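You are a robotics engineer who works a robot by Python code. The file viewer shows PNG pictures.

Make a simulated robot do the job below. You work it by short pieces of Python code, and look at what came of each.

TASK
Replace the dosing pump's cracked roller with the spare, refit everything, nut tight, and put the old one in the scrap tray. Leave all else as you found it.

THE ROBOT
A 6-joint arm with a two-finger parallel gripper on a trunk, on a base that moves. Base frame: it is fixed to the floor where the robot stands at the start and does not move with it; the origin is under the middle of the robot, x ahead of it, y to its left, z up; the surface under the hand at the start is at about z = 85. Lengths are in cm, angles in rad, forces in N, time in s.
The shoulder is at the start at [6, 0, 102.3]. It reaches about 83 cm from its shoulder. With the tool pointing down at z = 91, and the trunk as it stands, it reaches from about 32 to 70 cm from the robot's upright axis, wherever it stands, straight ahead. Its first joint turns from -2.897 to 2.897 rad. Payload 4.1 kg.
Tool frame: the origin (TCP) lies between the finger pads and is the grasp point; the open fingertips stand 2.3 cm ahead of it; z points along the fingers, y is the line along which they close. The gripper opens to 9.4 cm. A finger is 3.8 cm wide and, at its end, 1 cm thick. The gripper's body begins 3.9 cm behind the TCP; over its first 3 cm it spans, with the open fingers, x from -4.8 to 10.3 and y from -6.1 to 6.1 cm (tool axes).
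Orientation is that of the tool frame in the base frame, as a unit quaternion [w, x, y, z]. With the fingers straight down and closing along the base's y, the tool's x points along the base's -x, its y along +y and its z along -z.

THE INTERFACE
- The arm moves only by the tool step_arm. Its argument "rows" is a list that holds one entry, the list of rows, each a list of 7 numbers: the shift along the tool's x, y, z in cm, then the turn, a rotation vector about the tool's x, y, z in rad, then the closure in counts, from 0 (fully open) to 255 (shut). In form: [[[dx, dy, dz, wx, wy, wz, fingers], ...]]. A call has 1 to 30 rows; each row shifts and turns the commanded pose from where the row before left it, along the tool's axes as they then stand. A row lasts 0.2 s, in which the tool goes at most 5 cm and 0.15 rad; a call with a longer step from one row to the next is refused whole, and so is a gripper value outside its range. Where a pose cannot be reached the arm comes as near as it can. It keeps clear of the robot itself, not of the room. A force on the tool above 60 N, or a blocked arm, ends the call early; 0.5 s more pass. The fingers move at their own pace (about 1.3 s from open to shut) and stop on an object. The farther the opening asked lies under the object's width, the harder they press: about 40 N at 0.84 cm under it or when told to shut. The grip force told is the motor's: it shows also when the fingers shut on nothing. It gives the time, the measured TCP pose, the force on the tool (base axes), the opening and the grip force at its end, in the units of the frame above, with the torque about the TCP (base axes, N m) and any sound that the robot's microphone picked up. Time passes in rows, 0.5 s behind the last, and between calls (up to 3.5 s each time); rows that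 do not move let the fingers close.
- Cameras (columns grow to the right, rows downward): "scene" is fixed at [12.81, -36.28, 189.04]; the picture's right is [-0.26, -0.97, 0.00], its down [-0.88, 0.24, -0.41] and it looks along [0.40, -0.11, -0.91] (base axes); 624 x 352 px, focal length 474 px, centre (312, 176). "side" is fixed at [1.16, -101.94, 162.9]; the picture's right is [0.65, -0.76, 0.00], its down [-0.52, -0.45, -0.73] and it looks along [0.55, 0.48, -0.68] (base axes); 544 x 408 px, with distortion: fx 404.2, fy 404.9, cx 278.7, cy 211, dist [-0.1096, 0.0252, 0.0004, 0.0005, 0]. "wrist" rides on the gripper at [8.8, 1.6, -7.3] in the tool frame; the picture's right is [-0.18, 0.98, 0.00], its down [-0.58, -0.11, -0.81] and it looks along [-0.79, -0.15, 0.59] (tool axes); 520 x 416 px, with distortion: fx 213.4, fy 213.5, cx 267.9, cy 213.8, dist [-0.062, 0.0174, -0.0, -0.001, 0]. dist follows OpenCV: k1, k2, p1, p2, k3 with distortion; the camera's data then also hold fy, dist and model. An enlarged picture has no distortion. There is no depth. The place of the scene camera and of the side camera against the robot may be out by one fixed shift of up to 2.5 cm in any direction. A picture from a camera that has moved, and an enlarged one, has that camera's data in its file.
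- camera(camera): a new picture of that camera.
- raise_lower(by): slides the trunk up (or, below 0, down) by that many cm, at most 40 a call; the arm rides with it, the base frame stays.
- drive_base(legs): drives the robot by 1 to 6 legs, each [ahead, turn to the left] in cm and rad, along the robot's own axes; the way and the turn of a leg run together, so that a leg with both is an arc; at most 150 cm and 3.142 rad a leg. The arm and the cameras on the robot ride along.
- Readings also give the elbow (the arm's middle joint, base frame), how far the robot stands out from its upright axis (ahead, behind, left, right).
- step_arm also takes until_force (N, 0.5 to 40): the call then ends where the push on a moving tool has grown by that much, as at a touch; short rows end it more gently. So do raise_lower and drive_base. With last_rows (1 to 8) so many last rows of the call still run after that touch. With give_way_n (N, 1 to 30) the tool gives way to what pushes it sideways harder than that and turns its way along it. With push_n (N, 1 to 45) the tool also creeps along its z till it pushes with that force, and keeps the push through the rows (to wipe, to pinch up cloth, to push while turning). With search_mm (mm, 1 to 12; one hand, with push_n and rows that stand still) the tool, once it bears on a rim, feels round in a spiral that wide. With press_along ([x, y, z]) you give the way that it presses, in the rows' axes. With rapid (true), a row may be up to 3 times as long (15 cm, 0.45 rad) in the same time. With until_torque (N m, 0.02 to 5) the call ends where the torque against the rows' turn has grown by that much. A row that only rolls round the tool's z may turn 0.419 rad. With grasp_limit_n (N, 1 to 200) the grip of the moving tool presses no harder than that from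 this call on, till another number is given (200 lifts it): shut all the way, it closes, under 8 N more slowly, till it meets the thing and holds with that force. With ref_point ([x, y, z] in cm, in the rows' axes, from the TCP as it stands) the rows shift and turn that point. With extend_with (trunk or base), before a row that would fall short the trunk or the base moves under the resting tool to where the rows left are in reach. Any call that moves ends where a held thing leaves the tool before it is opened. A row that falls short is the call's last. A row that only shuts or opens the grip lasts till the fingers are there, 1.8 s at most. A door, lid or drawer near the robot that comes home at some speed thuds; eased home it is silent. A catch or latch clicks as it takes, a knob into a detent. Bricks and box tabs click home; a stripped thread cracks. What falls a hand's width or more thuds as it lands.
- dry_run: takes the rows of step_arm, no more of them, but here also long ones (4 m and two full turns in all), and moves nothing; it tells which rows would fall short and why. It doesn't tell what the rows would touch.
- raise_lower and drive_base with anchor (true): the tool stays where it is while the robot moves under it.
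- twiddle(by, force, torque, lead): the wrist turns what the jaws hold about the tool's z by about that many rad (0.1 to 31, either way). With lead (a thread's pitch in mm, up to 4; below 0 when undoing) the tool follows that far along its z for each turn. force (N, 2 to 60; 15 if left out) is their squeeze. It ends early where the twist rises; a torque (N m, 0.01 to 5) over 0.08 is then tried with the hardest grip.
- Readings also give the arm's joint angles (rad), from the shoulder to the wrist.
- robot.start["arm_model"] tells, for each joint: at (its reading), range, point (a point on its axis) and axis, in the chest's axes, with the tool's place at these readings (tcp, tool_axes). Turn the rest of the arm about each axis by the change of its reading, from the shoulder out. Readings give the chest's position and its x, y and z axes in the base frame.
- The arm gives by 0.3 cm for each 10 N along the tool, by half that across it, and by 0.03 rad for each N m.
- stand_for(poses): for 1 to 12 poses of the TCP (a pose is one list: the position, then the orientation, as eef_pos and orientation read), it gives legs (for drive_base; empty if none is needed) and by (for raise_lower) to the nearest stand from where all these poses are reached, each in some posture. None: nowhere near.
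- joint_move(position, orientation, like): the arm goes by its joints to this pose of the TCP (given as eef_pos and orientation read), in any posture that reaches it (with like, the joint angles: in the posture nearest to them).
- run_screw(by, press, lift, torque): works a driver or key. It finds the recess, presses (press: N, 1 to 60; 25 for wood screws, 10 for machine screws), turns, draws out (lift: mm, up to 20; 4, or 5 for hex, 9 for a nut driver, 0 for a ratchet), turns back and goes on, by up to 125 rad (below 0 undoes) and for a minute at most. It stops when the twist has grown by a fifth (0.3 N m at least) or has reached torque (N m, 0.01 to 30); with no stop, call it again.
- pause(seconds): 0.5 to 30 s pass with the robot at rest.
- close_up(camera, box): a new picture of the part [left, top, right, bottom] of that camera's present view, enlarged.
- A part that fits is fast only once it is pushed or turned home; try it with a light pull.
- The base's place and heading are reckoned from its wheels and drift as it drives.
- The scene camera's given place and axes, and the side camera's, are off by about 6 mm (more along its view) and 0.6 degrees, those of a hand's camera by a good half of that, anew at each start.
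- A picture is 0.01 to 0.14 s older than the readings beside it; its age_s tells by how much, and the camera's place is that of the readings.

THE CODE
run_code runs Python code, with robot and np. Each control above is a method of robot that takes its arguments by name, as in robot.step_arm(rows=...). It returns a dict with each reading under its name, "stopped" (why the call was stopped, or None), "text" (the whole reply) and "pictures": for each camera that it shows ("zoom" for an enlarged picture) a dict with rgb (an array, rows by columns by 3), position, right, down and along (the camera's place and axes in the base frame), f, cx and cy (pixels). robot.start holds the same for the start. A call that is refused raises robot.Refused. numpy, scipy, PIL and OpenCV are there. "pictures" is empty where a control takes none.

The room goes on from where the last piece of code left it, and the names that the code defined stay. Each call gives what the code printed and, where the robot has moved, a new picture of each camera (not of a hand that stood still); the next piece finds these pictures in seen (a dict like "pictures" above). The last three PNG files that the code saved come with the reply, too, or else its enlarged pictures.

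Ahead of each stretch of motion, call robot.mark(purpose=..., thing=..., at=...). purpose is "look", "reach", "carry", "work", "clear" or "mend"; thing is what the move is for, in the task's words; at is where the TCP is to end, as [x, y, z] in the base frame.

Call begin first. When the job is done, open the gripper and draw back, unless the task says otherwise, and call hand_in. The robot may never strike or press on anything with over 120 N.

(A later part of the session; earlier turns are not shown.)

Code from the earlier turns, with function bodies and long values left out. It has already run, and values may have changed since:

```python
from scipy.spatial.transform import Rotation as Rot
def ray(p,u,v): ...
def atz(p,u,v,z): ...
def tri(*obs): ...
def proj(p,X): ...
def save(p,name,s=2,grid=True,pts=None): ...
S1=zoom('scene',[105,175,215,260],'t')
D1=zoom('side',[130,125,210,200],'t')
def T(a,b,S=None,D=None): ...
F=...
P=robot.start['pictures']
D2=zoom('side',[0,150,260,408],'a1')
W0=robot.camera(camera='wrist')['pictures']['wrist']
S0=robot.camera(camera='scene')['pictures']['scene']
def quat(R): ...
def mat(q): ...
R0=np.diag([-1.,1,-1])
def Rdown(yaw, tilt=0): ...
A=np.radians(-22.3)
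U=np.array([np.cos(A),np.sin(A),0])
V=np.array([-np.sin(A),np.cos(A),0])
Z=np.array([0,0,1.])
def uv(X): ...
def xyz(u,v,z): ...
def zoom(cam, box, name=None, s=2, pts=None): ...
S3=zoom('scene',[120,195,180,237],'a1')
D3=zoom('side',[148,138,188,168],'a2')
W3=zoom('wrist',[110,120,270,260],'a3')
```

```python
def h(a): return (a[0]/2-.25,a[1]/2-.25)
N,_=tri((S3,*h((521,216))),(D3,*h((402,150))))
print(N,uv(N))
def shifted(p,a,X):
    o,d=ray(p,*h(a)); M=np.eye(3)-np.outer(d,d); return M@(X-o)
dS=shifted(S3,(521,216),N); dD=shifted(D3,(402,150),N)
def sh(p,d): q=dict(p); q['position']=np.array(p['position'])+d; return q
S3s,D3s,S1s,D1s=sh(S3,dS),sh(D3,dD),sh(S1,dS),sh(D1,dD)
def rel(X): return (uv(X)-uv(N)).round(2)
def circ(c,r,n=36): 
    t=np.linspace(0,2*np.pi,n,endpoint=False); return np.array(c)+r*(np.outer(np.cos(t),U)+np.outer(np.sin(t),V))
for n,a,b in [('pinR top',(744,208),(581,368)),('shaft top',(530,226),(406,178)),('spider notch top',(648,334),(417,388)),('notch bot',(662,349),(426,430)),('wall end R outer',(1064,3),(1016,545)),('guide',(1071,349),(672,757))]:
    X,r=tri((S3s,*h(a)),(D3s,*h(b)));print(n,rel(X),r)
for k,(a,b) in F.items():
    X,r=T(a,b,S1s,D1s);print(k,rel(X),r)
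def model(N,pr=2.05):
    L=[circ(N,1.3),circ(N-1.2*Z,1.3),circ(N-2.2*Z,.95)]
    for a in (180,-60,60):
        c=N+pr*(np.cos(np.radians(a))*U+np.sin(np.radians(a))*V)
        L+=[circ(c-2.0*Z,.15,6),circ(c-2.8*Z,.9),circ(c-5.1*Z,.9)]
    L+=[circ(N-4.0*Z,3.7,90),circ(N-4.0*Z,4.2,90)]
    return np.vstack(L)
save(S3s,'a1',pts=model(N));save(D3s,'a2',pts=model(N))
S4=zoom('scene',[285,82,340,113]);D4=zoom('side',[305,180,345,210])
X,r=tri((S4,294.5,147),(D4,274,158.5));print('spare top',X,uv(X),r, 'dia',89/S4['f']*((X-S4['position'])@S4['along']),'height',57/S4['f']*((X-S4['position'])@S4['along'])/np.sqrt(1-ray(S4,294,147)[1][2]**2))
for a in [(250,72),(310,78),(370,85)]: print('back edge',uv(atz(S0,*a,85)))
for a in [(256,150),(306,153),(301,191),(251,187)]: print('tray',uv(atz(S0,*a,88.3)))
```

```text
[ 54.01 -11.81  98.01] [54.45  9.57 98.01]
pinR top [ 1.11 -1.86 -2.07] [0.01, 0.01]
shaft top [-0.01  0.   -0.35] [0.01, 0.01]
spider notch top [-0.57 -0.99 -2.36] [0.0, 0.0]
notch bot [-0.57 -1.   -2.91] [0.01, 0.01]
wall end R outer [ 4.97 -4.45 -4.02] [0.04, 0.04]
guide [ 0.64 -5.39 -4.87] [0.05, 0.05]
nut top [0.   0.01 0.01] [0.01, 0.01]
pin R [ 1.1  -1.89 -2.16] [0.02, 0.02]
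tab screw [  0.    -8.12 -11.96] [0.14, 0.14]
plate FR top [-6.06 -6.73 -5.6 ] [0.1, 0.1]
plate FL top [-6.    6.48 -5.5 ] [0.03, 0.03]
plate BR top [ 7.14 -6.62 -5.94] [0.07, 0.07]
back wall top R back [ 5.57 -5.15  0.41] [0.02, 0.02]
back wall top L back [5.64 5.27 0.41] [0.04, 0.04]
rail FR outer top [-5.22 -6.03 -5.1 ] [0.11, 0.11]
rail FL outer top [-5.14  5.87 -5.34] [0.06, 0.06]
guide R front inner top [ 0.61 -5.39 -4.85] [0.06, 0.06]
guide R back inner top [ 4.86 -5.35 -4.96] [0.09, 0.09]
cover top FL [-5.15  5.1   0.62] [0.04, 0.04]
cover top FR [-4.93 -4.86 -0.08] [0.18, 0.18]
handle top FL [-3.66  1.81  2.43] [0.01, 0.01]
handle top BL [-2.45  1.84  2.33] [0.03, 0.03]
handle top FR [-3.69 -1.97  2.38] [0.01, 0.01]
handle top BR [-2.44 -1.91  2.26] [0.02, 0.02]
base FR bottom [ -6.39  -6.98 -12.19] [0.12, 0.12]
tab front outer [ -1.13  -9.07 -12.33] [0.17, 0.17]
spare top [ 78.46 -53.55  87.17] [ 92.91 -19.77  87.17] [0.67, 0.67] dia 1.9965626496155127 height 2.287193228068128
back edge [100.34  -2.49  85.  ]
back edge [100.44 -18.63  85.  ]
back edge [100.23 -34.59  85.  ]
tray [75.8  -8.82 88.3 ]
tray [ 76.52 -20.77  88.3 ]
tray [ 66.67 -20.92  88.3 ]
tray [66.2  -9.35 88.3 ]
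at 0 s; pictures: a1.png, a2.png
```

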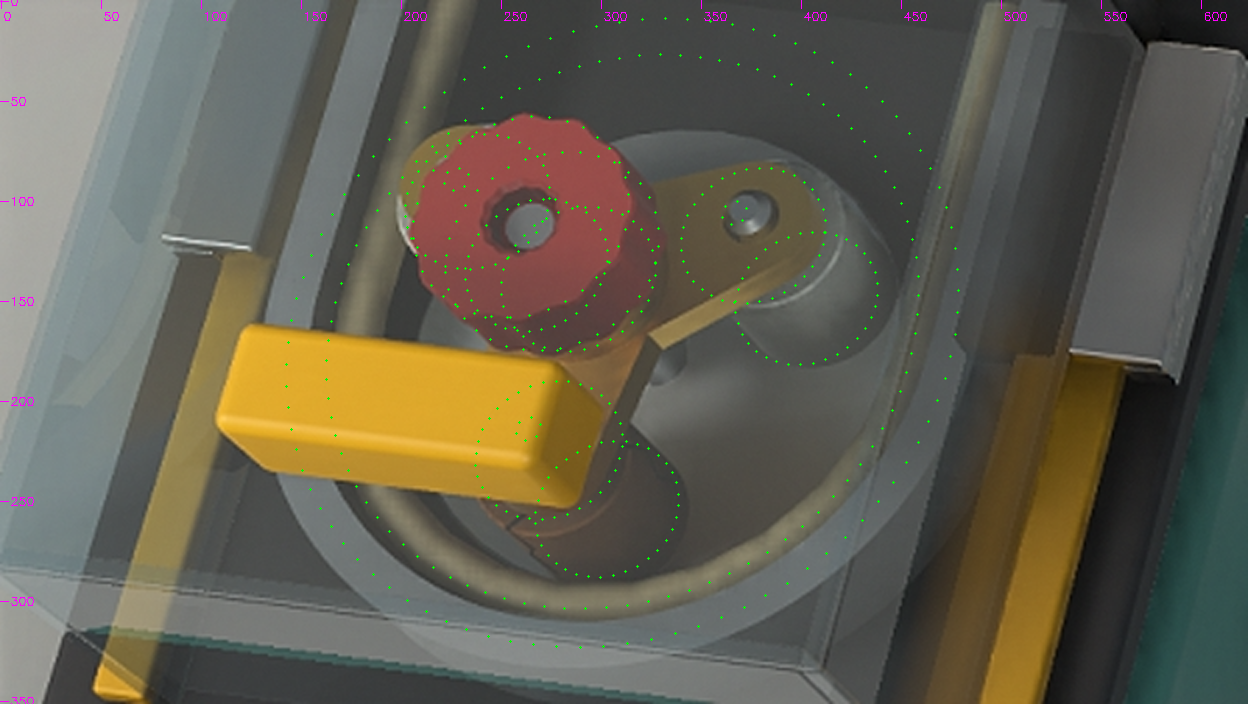

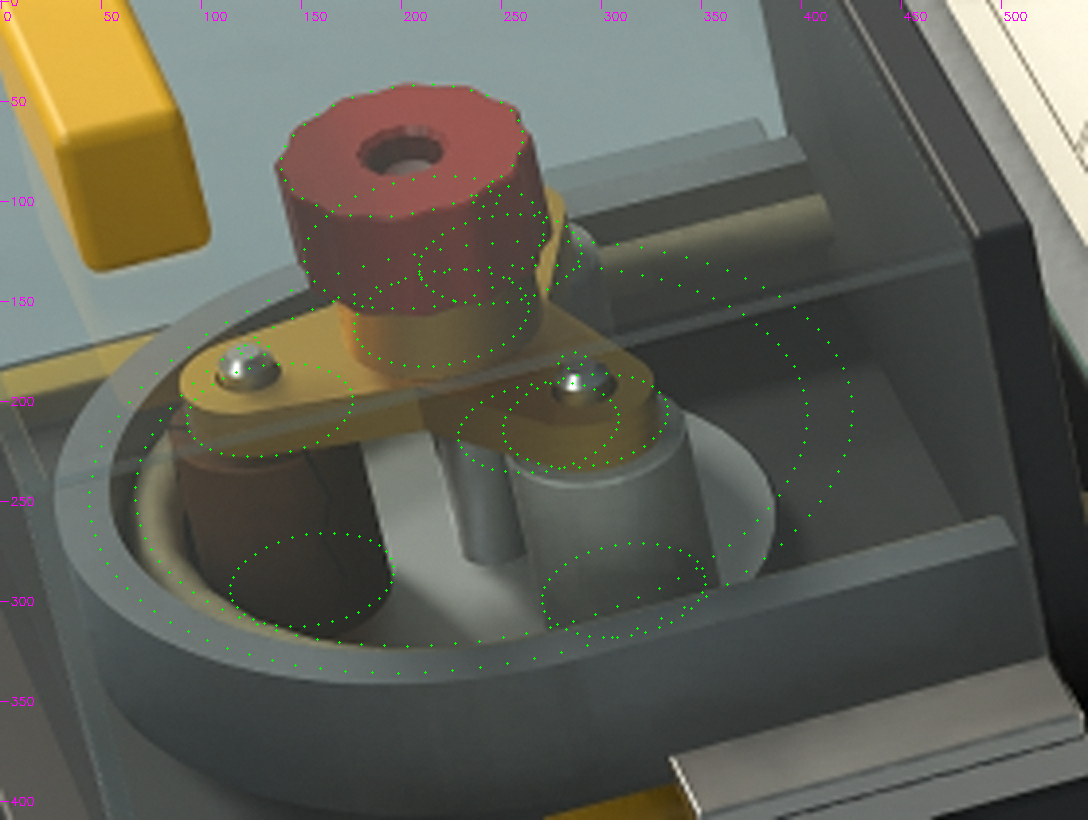

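```python
cur=robot.start
def cnt(w): return float(np.clip(255*(1-w/9.4),0,255))
G=0.0
def rep(r):
    global cur; cur=r
    R=mat(r['orientation']); e=Rot.from_matrix(R@Rdown(-22.3).T).as_rotvec()
    print('t',r['time_s'],'uvz',uv(r['eef_pos']),'rot(deg)',np.degrees([e@U,e@V,e[2]]).round(2),'F',uv(r['wrist_force']),'T',uv(r['ft_torque']),'w',r['gripper_width'],'gf',r['grasp_force'],'trunk',r['trunk travel left (down, up)'][1],'stop',r['stopped'])
    skip=('time_s','eef_pos','orientation','wrist_force','ft_torque','gripper_width','grasp_force','joint angles','elbow','trunk travel','robot x','stands out','chest ')
    for l in r['text'].split('\n'):
        if not l.startswith(skip): print('   >',l)
    return r
def path_rows(pts,R1=None,g=None,vmax=4.0,acc=1.2,blend=2.0,gspan=(0.,0.7),p0=None,Rs=None):
    p0=np.array(cur['eef_pos'],float) if p0 is None else p0
    Rs=mat(cur['orientation']) if Rs is None else Rs
    R1=Rs if R1 is None else R1
    W=[p0]+[np.array(p,float) for p in pts]; Q=[W[0]]
    for i in range(1,len(W)-1):
        a,b=W[i-1]-W[i],W[i+1]-W[i]; la,lb=np.linalg.norm(a),np.linalg.norm(b)
        pa=W[i]+a/la*min(blend,la*.49); pb=W[i]+b/lb*min(blend,lb*.49)
        Q+=[(1-t)**2*pa+2*t*(1-t)*W[i]+t*t*pb for t in np.linspace(0,1,9)]
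    Q.append(W[-1]); Q=np.array(Q)
    s=np.r_[0,np.cumsum(np.linalg.norm(np.diff(Q,axis=0),axis=1))]; L=s[-1]
    w=Rot.from_matrix(R1@Rs.T).as_rotvec(); n=1
    while True:
        v=np.minimum(vmax,acc*np.minimum(np.arange(1,n+1),np.arange(n,0,-1)))
        if v.sum()>=L and np.linalg.norm(w)*v.max()/v.sum()<=0.14: break
        n+=1
    f=np.cumsum(v)/v.sum(); rows=[]; p=p0; R=Rs; g1=G if g is None else g
    for k in f:
        pn=np.array([np.interp(k*L,s,Q[:,j]) for j in range(3)]); Rn=Rot.from_rotvec(w*k).as_matrix()@Rs
        gg=G+(g1-G)*np.clip((k-gspan[0])/(gspan[1]-gspan[0]),0,1)
        rows.append([float(x) for x in np.r_[R.T@(pn-p),Rot.from_matrix(R.T@Rn).as_rotvec(),gg]]); p,R=pn,Rn
    return rows
def go(pts,R1=None,g=None,still=0,kw={},**k):
    global G
    rows=path_rows(pts,R1,g,**k); rows+=[[0,0,0,0,0,0,rows[-1][6]]]*still
    assert len(rows)<=30,len(rows)
    r=robot.step_arm(rows=[rows],**kw); G=rows[-1][6]; return rep(r)
def grip(g,still=0,**kw):
    global G; G=g
    return rep(robot.step_arm(rows=[[[0,0,0,0,0,0,g]]*(1+still)],**kw))
def mark(p,t,at): robot.mark(purpose=p,thing=t,at=[round(float(x),2) for x in at])
RP=Rdown(-22.3)
# finger tip corners in the tool frame
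for a in [(474,279),(631,507)]:
    o,d=ray(W3,*h(a)); o=R0.T@(o-np.array(cur['eef_pos'])); d=R0.T@d; print((o+d*(-4.7-o[1])/d[1]).round(2))
tg=xyz(51.4,9.5,109)
rows=path_rows([tg],RP,cnt(6.2)); print(len(rows),robot.dry_run(rows=[rows])['text'])
mark('reach','pump cover',tg)
r=go([tg],RP,cnt(6.2))
```

```text
[ 1.71 -4.7   1.89]
[-1.91 -4.7   1.95]
13 every row is in reach
t 3.2 uvz [ 51.6    9.8  109.02] rot(deg) [-0.02  0.11  0.04] F [ 0.36 -0.61 -0.4 ] T [ 0.01  0.04 -0.02] w 6.12 gf 0.1 trunk 13.7 stop None
   > joints allow a turn about the tool's z of: [2.793, -3.142]
at 3 s; pictures: scene, wrist, side
```

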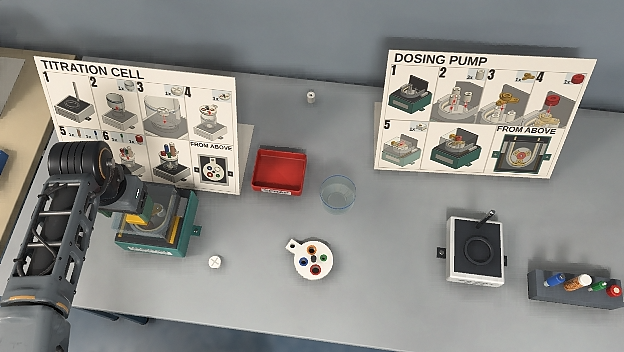

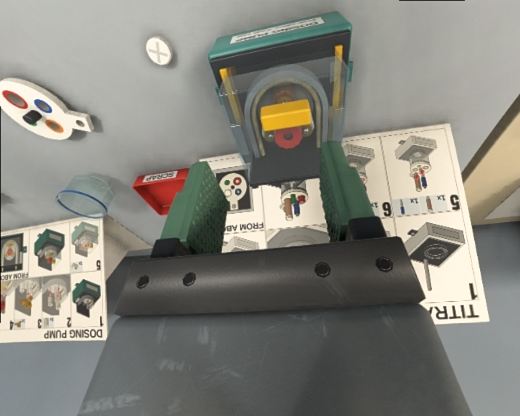

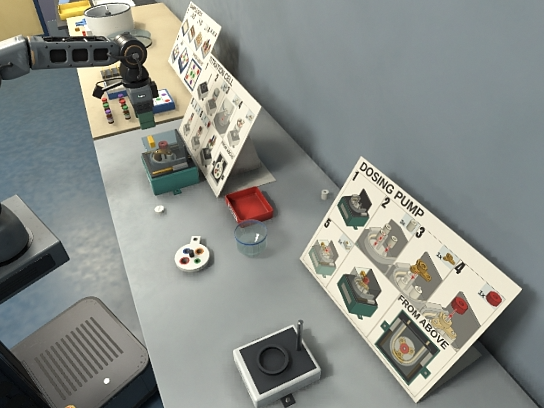

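```python
print(cur['text'])
W4=zoom('wrist',[195,0,365,190],'a1')
D5=zoom('side',[110,70,200,160],'a2')
S5=zoom('scene',[80,160,200,240],'a3')
pose4=(np.array(cur['eef_pos']),mat(cur['orientation']))
print({k:v for k,v in W4.items() if k!='rgb'})
```

```text
time_s: 3.2
eef_pos: [51.46, -10.51, 109.02]
orientation: [-0.001, 0.193, 0.981, 0.0]
wrist_force: [0.1, -0.7, -0.4]
ft_torque: [0.02, 0.03, -0.02]
gripper_width: 6.12
grasp_force: 0.1
joint angles: [0.227, 0.309, 0.0, 1.492, -0.002, 1.34, 0.162]
elbow: [18.58, -2.96, 130.69]
joints allow a turn about the tool's z of: [2.793, -3.142]
trunk travel left (down, up): [-45.3, 13.7]
robot x, y, heading: [0.06, -0.11, 0.003]
stands out: [56.4, 25.5, 27.2, 26.8]
chest position: [0.06, -0.02, 102.36]
chest axes: [[1.0, 0.0, 0.0], [0.0, 1.0, 0.0], [0.0, 0.0, 1.0]]
{'position': array([ 44.03,  -5.7 , 116.39]), 'right': array([5.443e-01, 8.389e-01, 5.000e-04]), 'down': array([ 0.4965, -0.3226,  0.8059]), 'along': array([ 0.6762, -0.4384, -0.5921]), 'f': 441.2, 'cx': 232.5, 'cy': 466.5, 'age_s': 0.036}
at 3 s; pictures: a1.png, a2.png, a3.png
```

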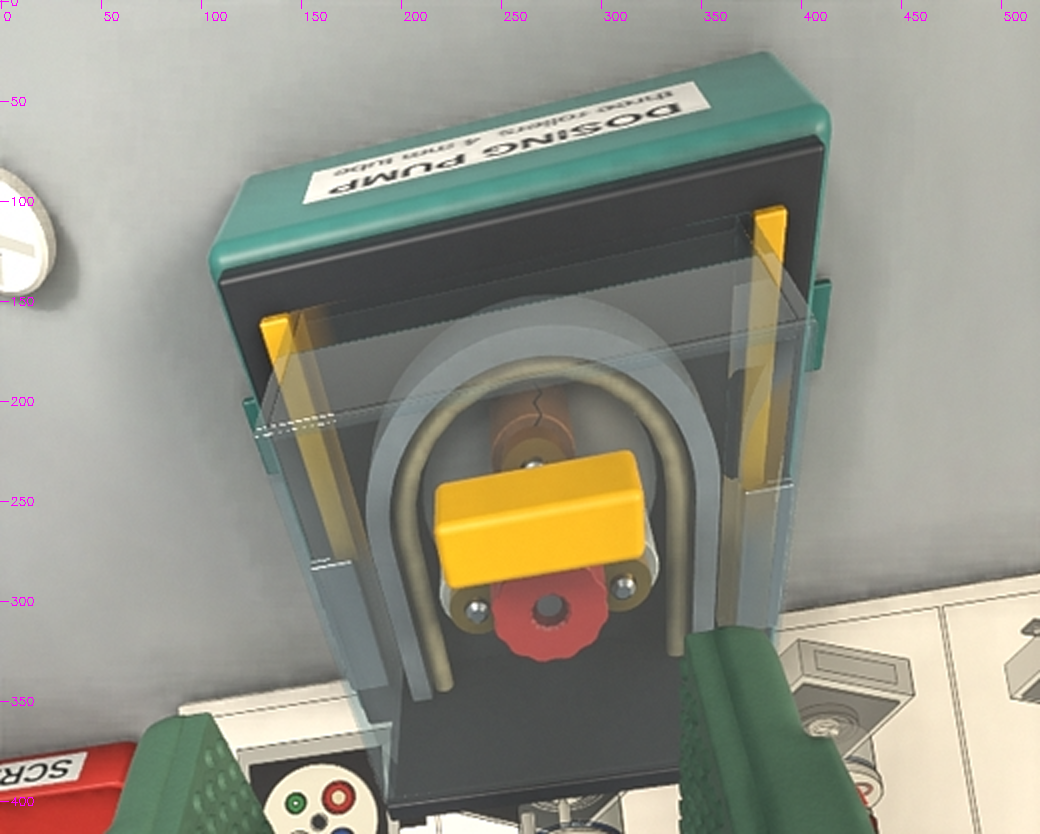

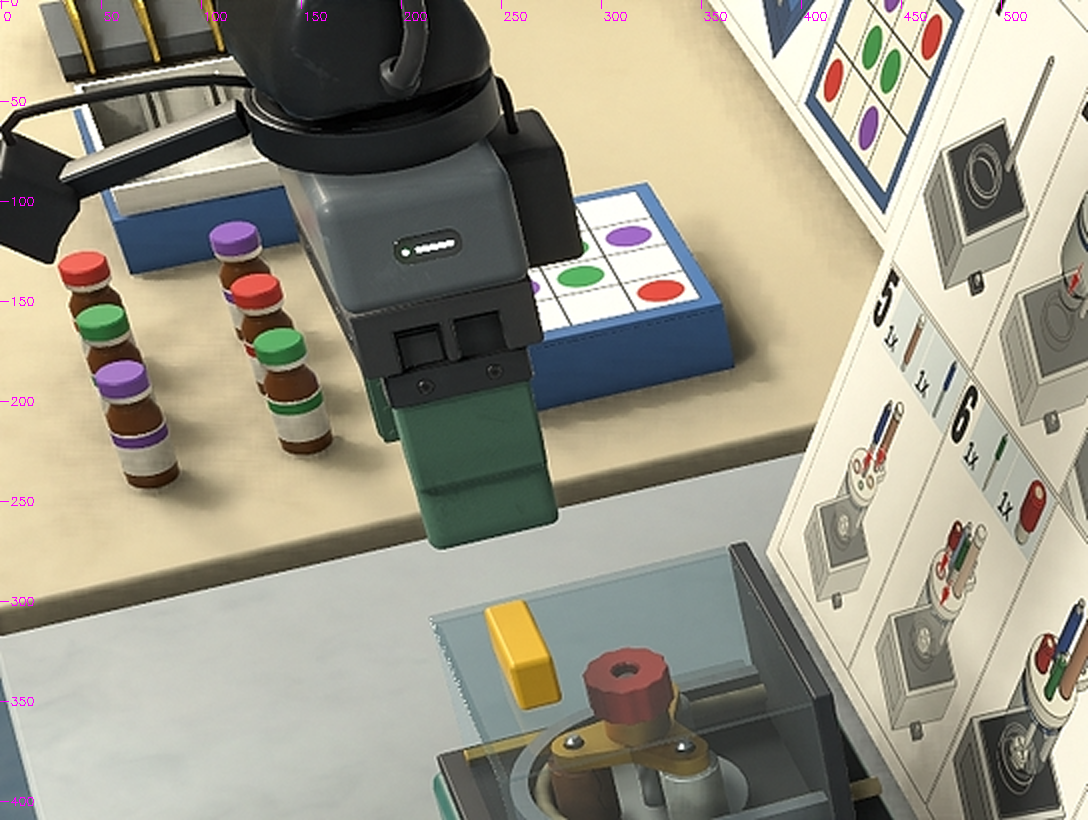

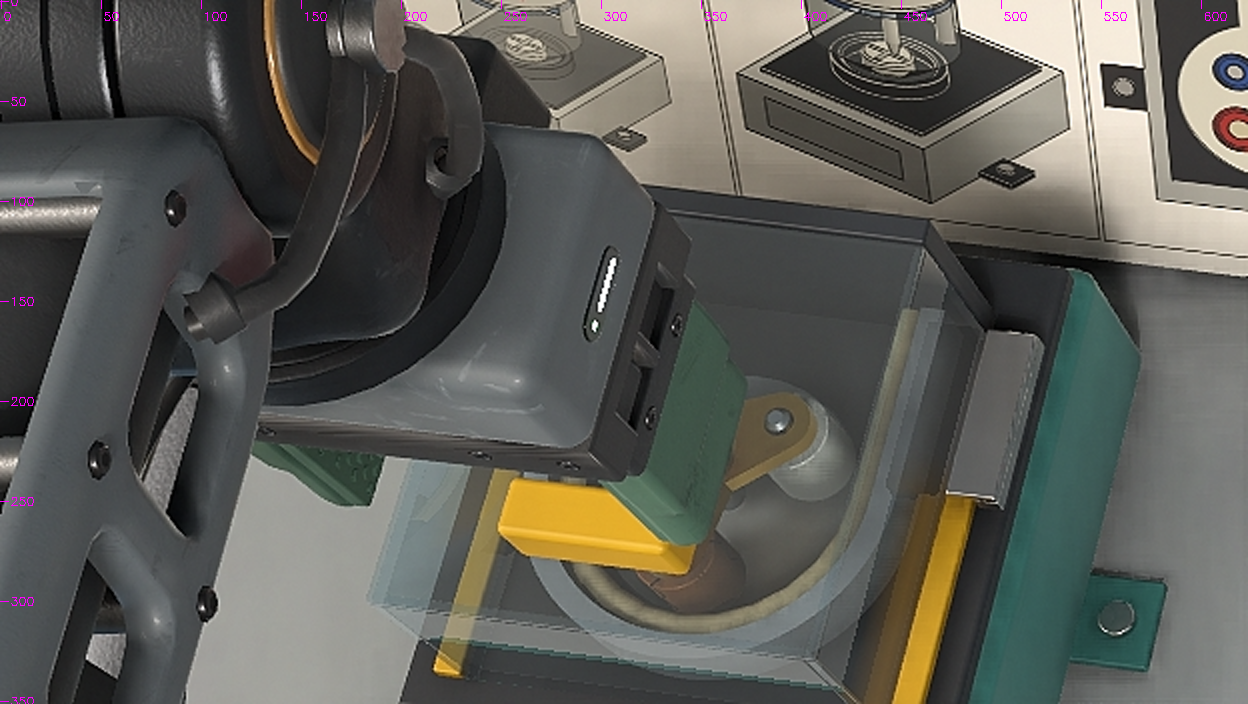

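```python
from scipy.optimize import least_squares
def place(q,M):
    M=np.atleast_2d(np.array(M,float)); c,s=np.cos(np.radians(q[3])),np.sin(np.radians(q[3]))
    return np.outer(q[0]+c*M[:,0]-s*M[:,1],U)+np.outer(q[1]+s*M[:,0]+c*M[:,1],V)+np.outer(q[2]+M[:,2],Z)
def fit(obs,q0=(54.4,9.6,97.5,0)):
    f=lambda q: np.concatenate([proj(p,place(q,m))[0]-np.array(h(a)) for p,m,a in obs])
    s=least_squares(f,q0); print('fit',s.x.round(2),'res',s.fun.round(1)); return s.x
MP={'nut':(0,0,0),'shaft':(0,0,-.35),'pinR':(1.1,-1.905,-2.05),'pinL':(1.1,1.905,-2.05),'pinF':(-2.2,0,-2.05),'plR':(-6.05,-6.6,-5.6),'plL':(-6.05,6.6,-5.6),'rlR':(-5.15,-5.95,-5.2),'rlL':(-5.15,5.95,-5.2),'gR':(.62,-5.35,-4.87),'gL':(.62,5.35,-4.87)}
o4={'nut':(550,611),'shaft':(549,605),'pinR':(476,611),'pinL':(623,588),'plR':(221,282),'plL':(822,145),'rlR':(261,322),'rlL':(787,209),'gR':(351,563),'gL':(745,491)}
q4=fit([(W4,MP[k],a) for k,a in o4.items()])
for a in [(437,520),(642,486),(645,554),(449,588)]: print('handle',uv(atz(W4,*h(a),q4[2]+2.3)))
S5s,D5s=sh(S5,dS),sh(D5,dD)
for a,b in [((677,325),(494,372)),((650,418),(425,386)),((703,540),(436,546)),((748,378),(558,516)),((594,326),(405,252))]:
    X,r=tri((S5s,*h(a)),(D5s,*h(b))); print(uv(X)-uv(cur['eef_pos']),r)
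print(tri((W4,*h((550,611))),(D3,*h((402,150)))),tri((W4,*h((550,611))),(S3,*h((521,216)))))
```

```text
fit [55.23 11.12 98.06 -0.33] res [-0.2 -0.2 -0.1 -1.5  0.3  0.9  0.6  0.5 -0.7 -0.5  0.2 -0.2 -1.2  2.3
  1.1  1.2  0.6 -2.4 -0.5 -0.5]
handle [ 51.38   9.3  100.36]
handle [ 51.45  13.09 100.36]
handle [ 52.8   13.11 100.36]
handle [ 52.8    9.24 100.36]
[ 0.29 -6.1   3.38] [0.05, 0.05]
[-1.7  -6.13  3.44] [0.05, 0.05]
[-2.5  -5.71 -1.86] [0.01, 0.01]
[ 1.14 -5.68 -1.86] [0.05, 0.05]
[-1.37 -6.36  7.61] [0.09, 0.09]
(array([ 54.83, -10.65,  97.46]), [0.75, 0.75]) (array([ 55.89, -11.23,  96.21]), [0.52, 0.52])
at 3 s; pictures: none, as the robot has not moved
```

```python
mark('reach','pump and spare roller',cur['eef_pos'])
r=rep(robot.raise_lower(by=11,anchor=True))
if r['stopped'] is None:
    r=rep(robot.drive_base(legs=[[0,-0.905],[30.7,0]],anchor=True))
print(r['text'])
```

```text
t 5.5 uvz [ 51.62   9.79 108.99] rot(deg) [-0.02  0.11  0.04] F [0.2  0.84 0.5 ] T [-0.02 -0.03 -0.01] w 6.12 gf 0.1 trunk 2.7 stop None
t 19.7 uvz [ 52.     9.31 108.98] rot(deg) [0.   0.   0.04] F [ 0.56  0.23 -0.3 ] T [-0.03 -0.   -0.01] w 6.12 gf 0.0 trunk 2.7 stop None
time_s: 19.7
eef_pos: [51.64, -11.12, 108.98]
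orientation: [0.0, 0.193, 0.981, 0.0]
wrist_force: [0.6, 0.0, -0.3]
ft_torque: [-0.03, 0.01, -0.01]
gripper_width: 6.12
grasp_force: 0.0
joint angles: [-1.48, 0.052, 0.0, 2.171, -0.002, 0.918, 0.962]
elbow: [27.13, -26.73, 144.38]
trunk travel left (down, up): [-56.3, 2.7]
robot x, y, heading: [19.19, -24.71, -0.903]
stands out: [26.3, 26.2, 39.6, 26.8]
chest position: [19.11, -24.68, 113.29]
chest axes: [[0.615, -0.7885, -0.0007], [0.7885, 0.615, -0.0001], [0.0005, -0.0005, 1.0]]
at 20 s; pictures: scene, wrist, side
```

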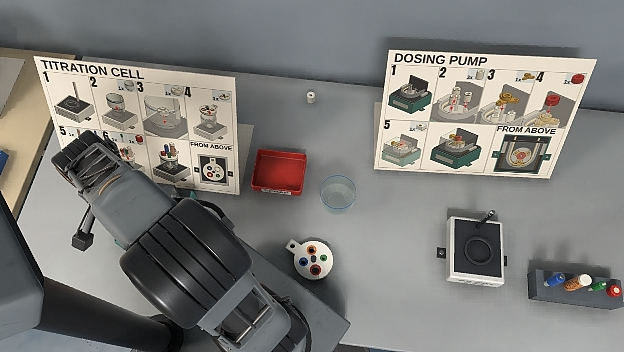

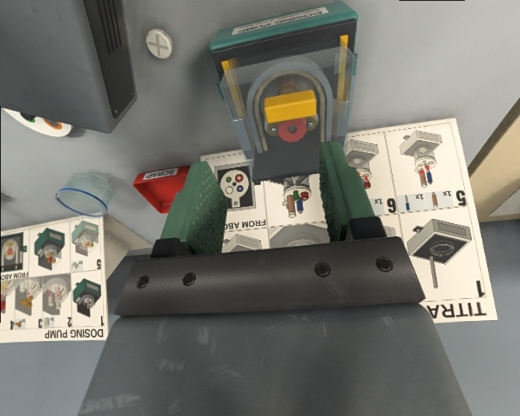

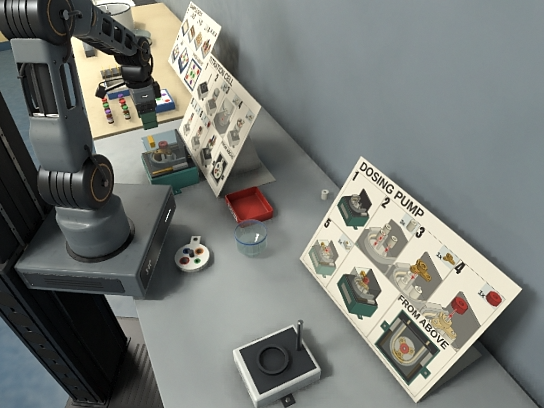

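```python
W5=zoom('wrist',[198,0,368,186],'a1')
D6=zoom('side',[125,95,205,175],'a2')
for n,p in [('spare',(93.6,-18.1,88.5)),('tray',(72,-15,88.5)),('cover park',(50,27,95)),('cover slid',(47,11,101)),('nut park',(43,10,87.3)),('spider park',(43,16,88)),('park L1',(60,24,87.3))]:
    d=RP.T@(xyz(*p)-np.array(cur['eef_pos']))
    print(n,robot.dry_run(rows=[[[d[0],d[1],0,0,0,0,G],[0,0,d[2],0,0,0,G]]])['text'])
for a in [(0,264),(50,135)]: print('left edge',uv(atz(S0,*a,85)))
```

```text
spare every row is in reach
tray every row is in reach
cover park every row is in reach
cover slid every row is in reach
nut park every row is in reach
spider park every row is in reach
park L1 every row is in reach
left edge [42.19 43.23 85.  ]
left edge [75.09 43.73 85.  ]
at 20 s; pictures: scene, wrist, side, a1.png, a2.png
```

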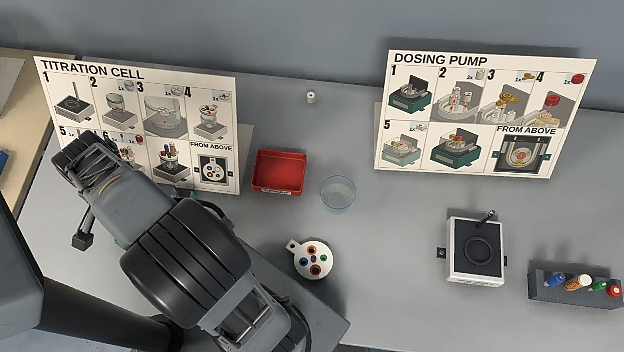

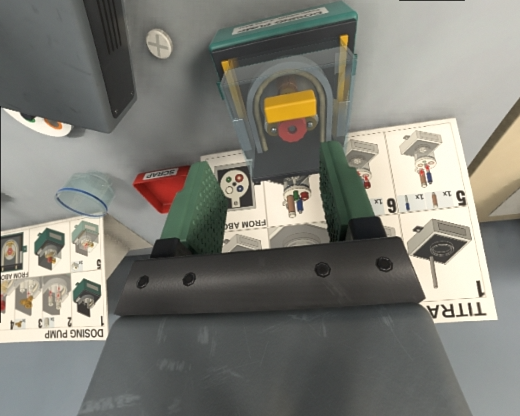

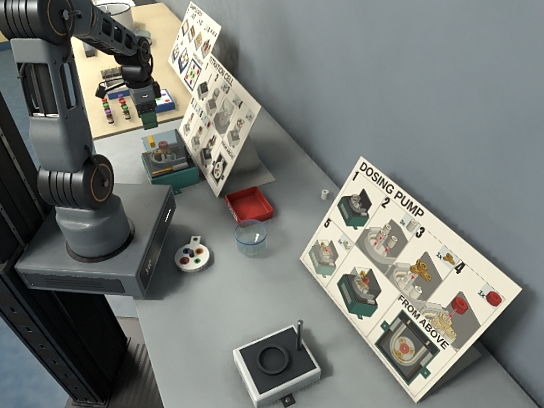

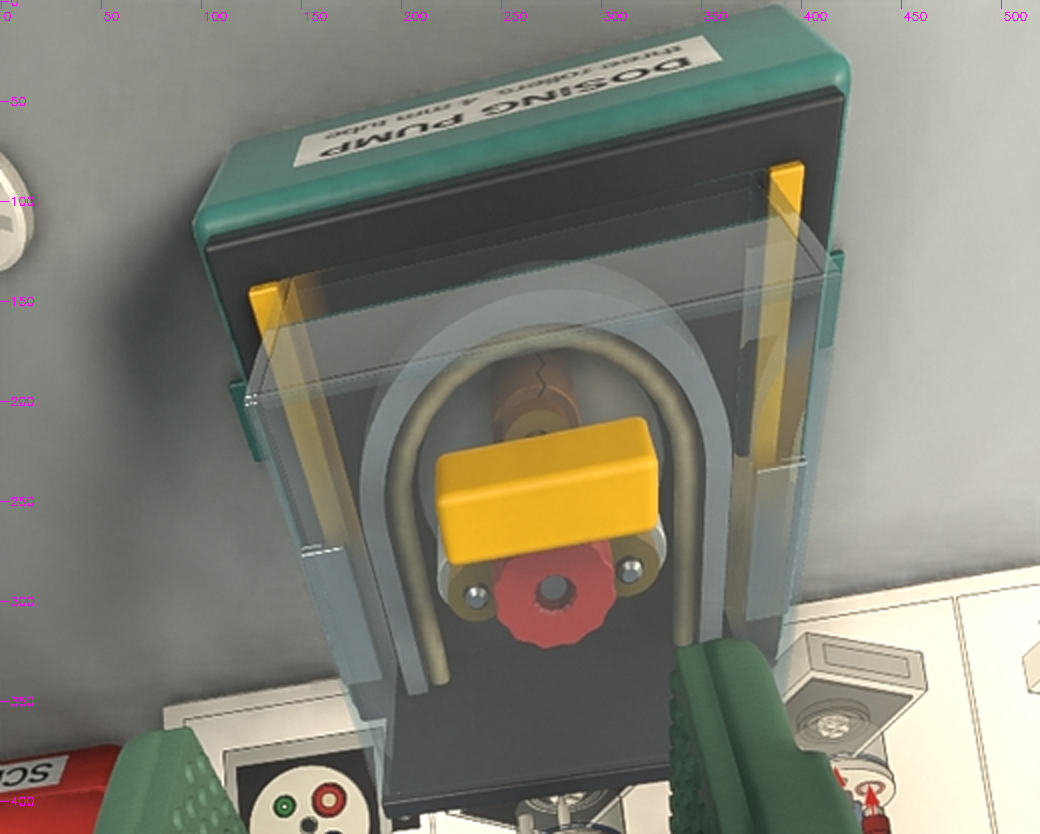

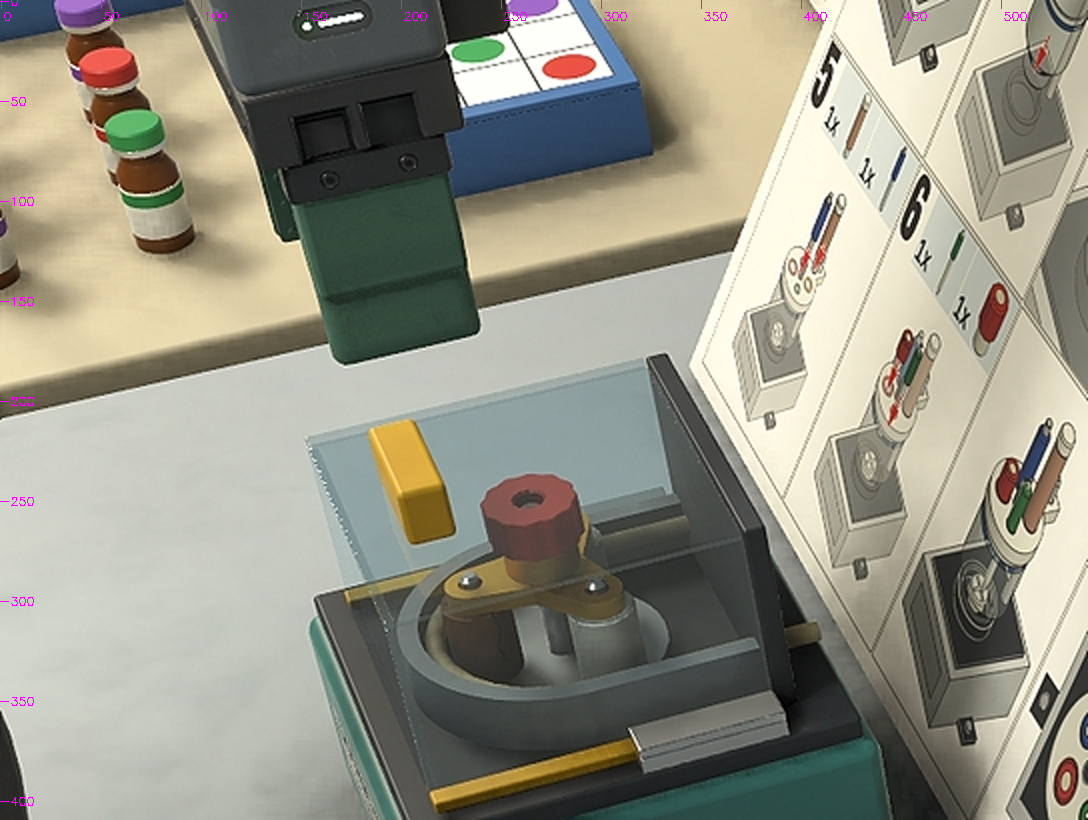

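```python
o5={'nut':(555,592),'shaft':(553,587),'pinR':(476,597),'pinL':(632,571),'plR':(207,249),'plL':(844,97),'rlR':(250,291),'rlL':(804,165),'gR':(343,548),'gL':(755,469)}
q5=fit([(W5,MP[k],a) for k,a in o5.items()])
for a in [(439,503),(657,463),(657,528),(451,565)]: print('handle',uv(atz(W5,*h(a),q5[2]+2.3)))
for n,z,L in [('plate',-5.6,[(207,249),(844,97)]),('rail L',-5.2,[(804,165),(779,465)]),('rail R',-5.2,[(250,291),(323,548)]),('back',.4,[(386,803),(674,769)])]:
    a,b=[uv(atz(W5,*h(x),q5[2]+z)) for x in L]; print(n,a,b,np.degrees(np.arctan2(b[1]-a[1],b[0]-a[0])).round(2))
W6=zoom('wrist',[150,120,390,300],'a1')
pose5=(np.array(cur['eef_pos']),mat(cur['orientation']))
```

```text
fit [ 5.507e+01  1.116e+01  9.796e+01 -1.000e-02] res [-0.6  0.5 -0.2 -1.5  0.   0.7 -0.6  0.6  0.  -0.9 -0.5 -0.9 -1.   2.3
  1.6  1.3  1.2 -2.2  0.4 -0.2]
handle [ 51.46   9.29 100.26]
handle [ 51.47  13.13 100.26]
handle [ 52.65  13.13 100.26]
handle [ 52.66   9.28 100.26]
plate [49.05  4.54 92.36] [49.05 17.78 92.36] 90.0
rail L [49.87 17.04 92.76] [55.88 17.16 92.76] 1.14
rail R [49.85  5.28 92.76] [55.88  5.09 92.76] -1.8
back [60.3   6.02 98.36] [60.5  13.79 98.36] 88.53
at 20 s; pictures: a1.png
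```

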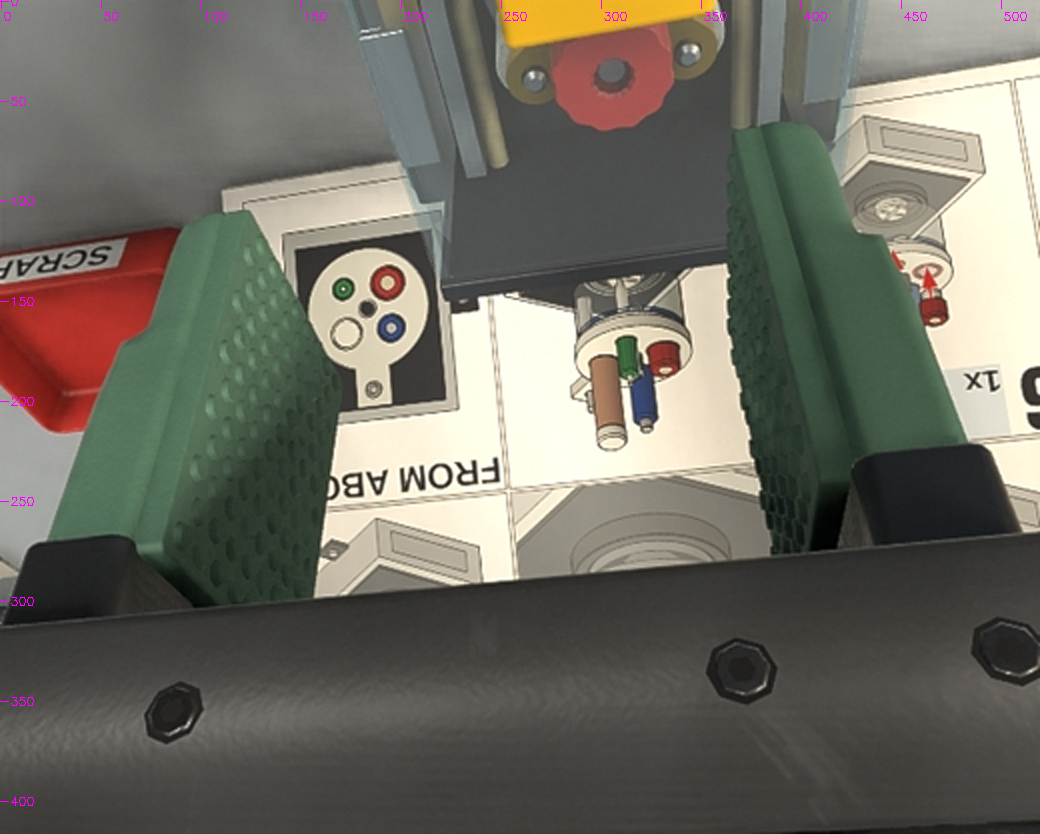

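```python
pose0=(np.array(robot.start['eef_pos']),mat(robot.start['orientation']))
def corr(p,pose,c):
    q=dict(p); R=pose[1]; dR=Rot.from_rotvec(R@c[3:6]).as_matrix()
    q['position']=np.array(p['position'])+R@c[:3]
    for k in ('right','down','along'): q[k]=dR@np.array(p[k])
    return q
W7=zoom('wrist',[170,145,240,215],'a1'); W8=zoom('wrist',[300,125,370,195],'a2'); W9=zoom('wrist',[110,220,420,320],'a3')
for p,ps in ((W0,pose0),(W4,pose4),(W5,pose5)): print(ps[1].T@(p['position']-ps[0]))
```

```text
[ 8.59  1.59 -7.28]
[ 8.71280741  1.63409599 -7.35354454]
[ 8.63232765  1.73960323 -7.32      ]
at 20 s; pictures: a1.png, a2.png, a3.png
```

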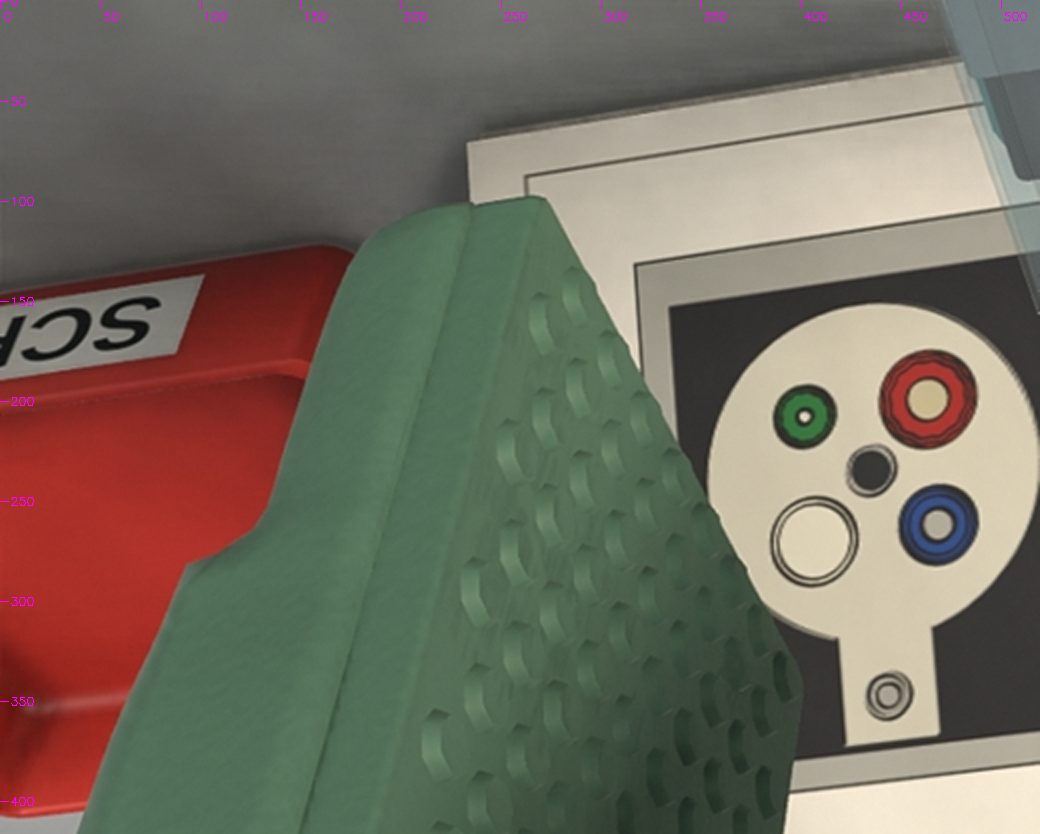

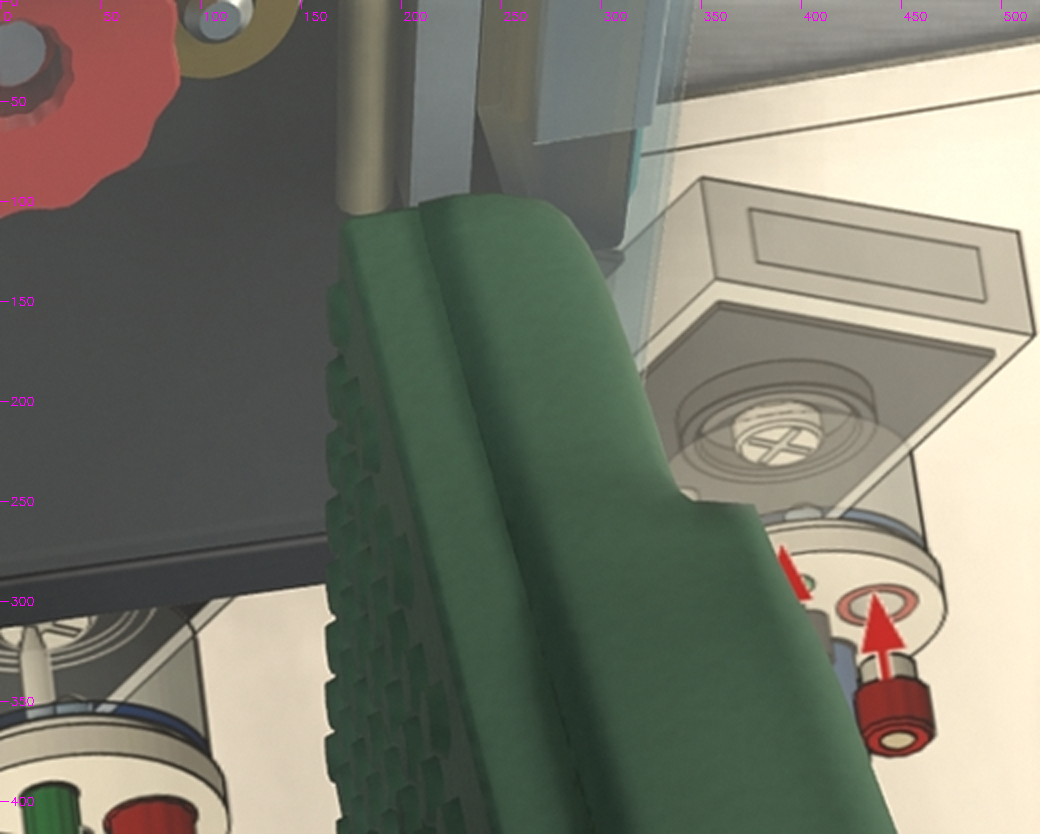

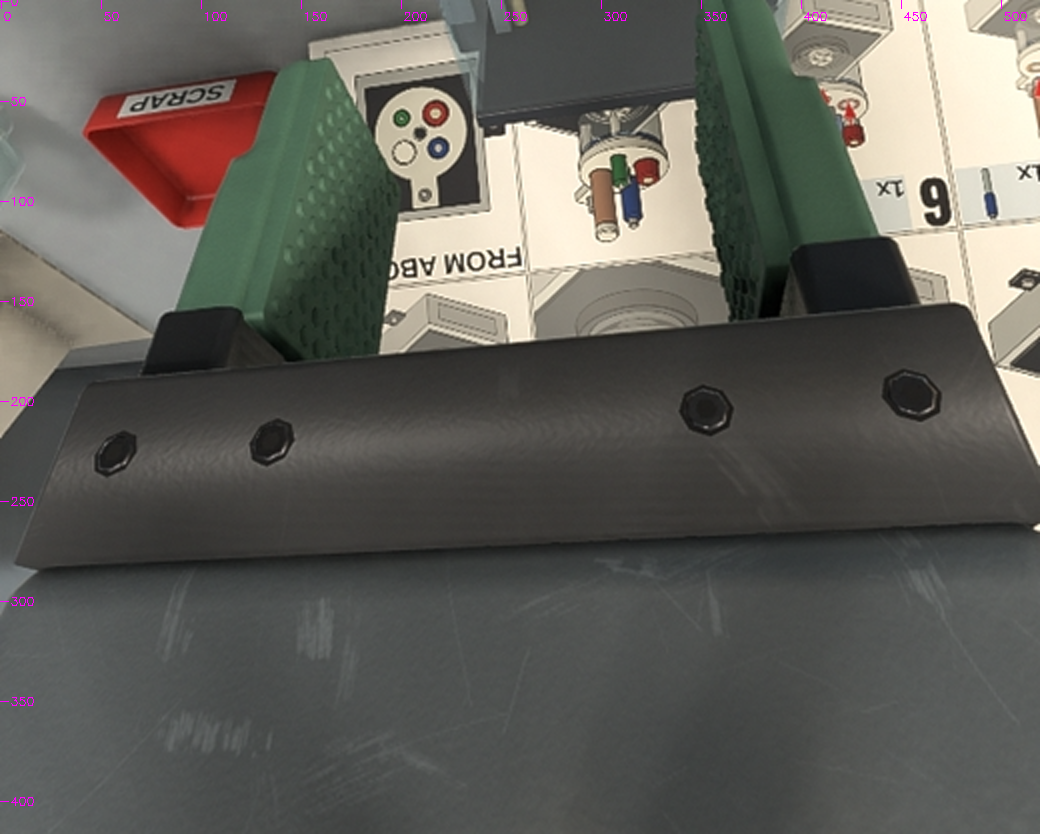

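```python
AX={k:np.mean([ps[1].T@p[k] for p,ps in ((W0,pose0),(W4,pose4),(W5,pose5))],0) for k in ('right','down','along')}
def tcam(p,c):
    q=dict(p); dR=Rot.from_rotvec(c[3:6]).as_matrix(); q['position']=np.array([8.8,1.6,-7.3])+c[:3]
    for k in AX: q[k]=dR@AX[k]
    return q
def gobs(x):
    xa,ta,za,xb,tb,zb,xs,ts,zs,xc,a,b,zc=x[6:19]; w=3.06; w0=4.7
    return [(W7,(xa,-w-ta,za),(470,203)),(W8,(xa,w+ta,za),(419,205)),(W3,(xa,-w0-ta,za),(441,282)),
     (W7,(xb,-w-tb,zb),(545,197)),(W8,(xb,w+tb,zb),(343,218)),(W3,(xb,-w0-tb,zb),(475,279)),(W0,(xb,w0+tb,zb),(705,276)),
     (W7,(-xb,-w-tb,zb),(803,683)),(W3,(-xb,-w0-tb,zb),(631,507)),
     (W7,(xs,-w-ts,zs),(187,566)),(W8,(xs,w+ts,zs),(755,505)),(W3,(xs,-w0-ts,zs),(288,460)),
     (W9,(xc,-b,zc),(115,453)),(W9,(xc,-a,zc),(271,441)),(W9,(xc,a,zc),(706,410)),(W9,(xc,b,zc),(912,395))]
def gres(x):
    r=[(proj(tcam(p,x),m)[0]-np.array(h(a)))/p['f']/0.0015 for p,m,a in gobs(x)]
    return np.r_[np.concatenate(r),x[:3]/.3,x[3:6]/.005]
s=least_squares(gres,np.r_[np.zeros(6),1.9,.4,2.3,1.8,.05,2.3,1.9,1.4,.3,2.2,2,4,-4.5])
print(s.x.round(3));print(s.fun.round(1));print(np.sqrt(np.diag(np.linalg.inv(s.jac.T@s.jac))).round(3))
GX=s.x.copy(); CC=s.x[:6].copy()
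def wc(p,pose=None):
    pose=pose or (np.array(cur['eef_pos']),mat(cur['orientation']))
    q=tcam(p,CC); q['position']=pose[0]+pose[1]@q['position']
    for k in AX: q[k]=pose[1]@q[k]
    return q
q4=fit([(wc(W4,pose4),MP[k],a) for k,a in o4.items()])
q5=fit([(wc(W5,pose5),MP[k],a) for k,a in o5.items()])
```

```text
[ 1.640e-01  1.170e-01 -0.000e+00 -2.000e-03  1.000e-03  4.000e-03
  1.923e+00  4.360e-01  2.181e+00  1.862e+00  1.090e-01  2.238e+00
  1.892e+00  1.351e+00  3.600e-02  2.649e+00  2.175e+00  3.963e+00
 -4.882e+00]
[ 0.4  0.1  0.1 -0.3 -0.2  0.2 -0.6 -0.5 -0.3  0.6  0.2 -0.3  0.4  0.3
  0.1 -0.7  0.1  0.6 -0.2  0.1 -0.   0.2  0.1 -0.4 -0.  -0.1  0.   0.5
 -0.  -0.2 -0.  -0.2  0.5  0.4 -0.  -0.5  0.2  0.8]
[0.085 0.034 0.3   0.002 0.004 0.002 0.054 0.033 0.311 0.02  0.032 0.312
 0.053 0.038 0.307 0.078 0.026 0.045 0.303]
fit [54.94 11.2  98.   -0.56] res [-0.1 -0.2 -0.  -1.6  0.4  0.9  0.6  0.5 -0.7 -0.6  0.1 -0.2 -1.2  2.2
  1.   1.2  0.5 -2.3 -0.6 -0.5]
fit [54.7  11.16 97.94 -0.31] res [-0.3  0.3  0.1 -1.6  0.1  0.7 -0.5  0.5 -0.1 -1.  -0.7 -0.8 -1.1  2.3
  1.5  1.4  1.  -2.   0.2 -0.1]
at 20 s; pictures: none, as the robot has not moved
```

```python
RP=Rdown(-22.6)
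tg=xyz(51.7,11.18,101.2)
mark('reach','pump cover',tg)
r=go([xyz(51.7,11.18,104.5),tg],RP,cnt(5.6),vmax=2.0,acc=0.7,still=1)
pose6=(np.array(cur['eef_pos']),mat(cur['orientation']))
W10=zoom('wrist',[160,10,390,240],'a1')
D7=zoom('side',[130,115,205,185],'a2')
```

```text
t 21.1 uvz [ 51.42  11.3  101.08] rot(deg) [-0.11 -0.02 -0.07] F [ 0.17 -0.15  1.1 ] T [ 0.03 -0.02  0.02] w 5.64 gf 0.0 trunk 2.7 stop None
   > joints allow a turn about the tool's z of: [1.92, -4.014]
at 21 s; pictures: scene, wrist, side, a1.png, a2.png
```

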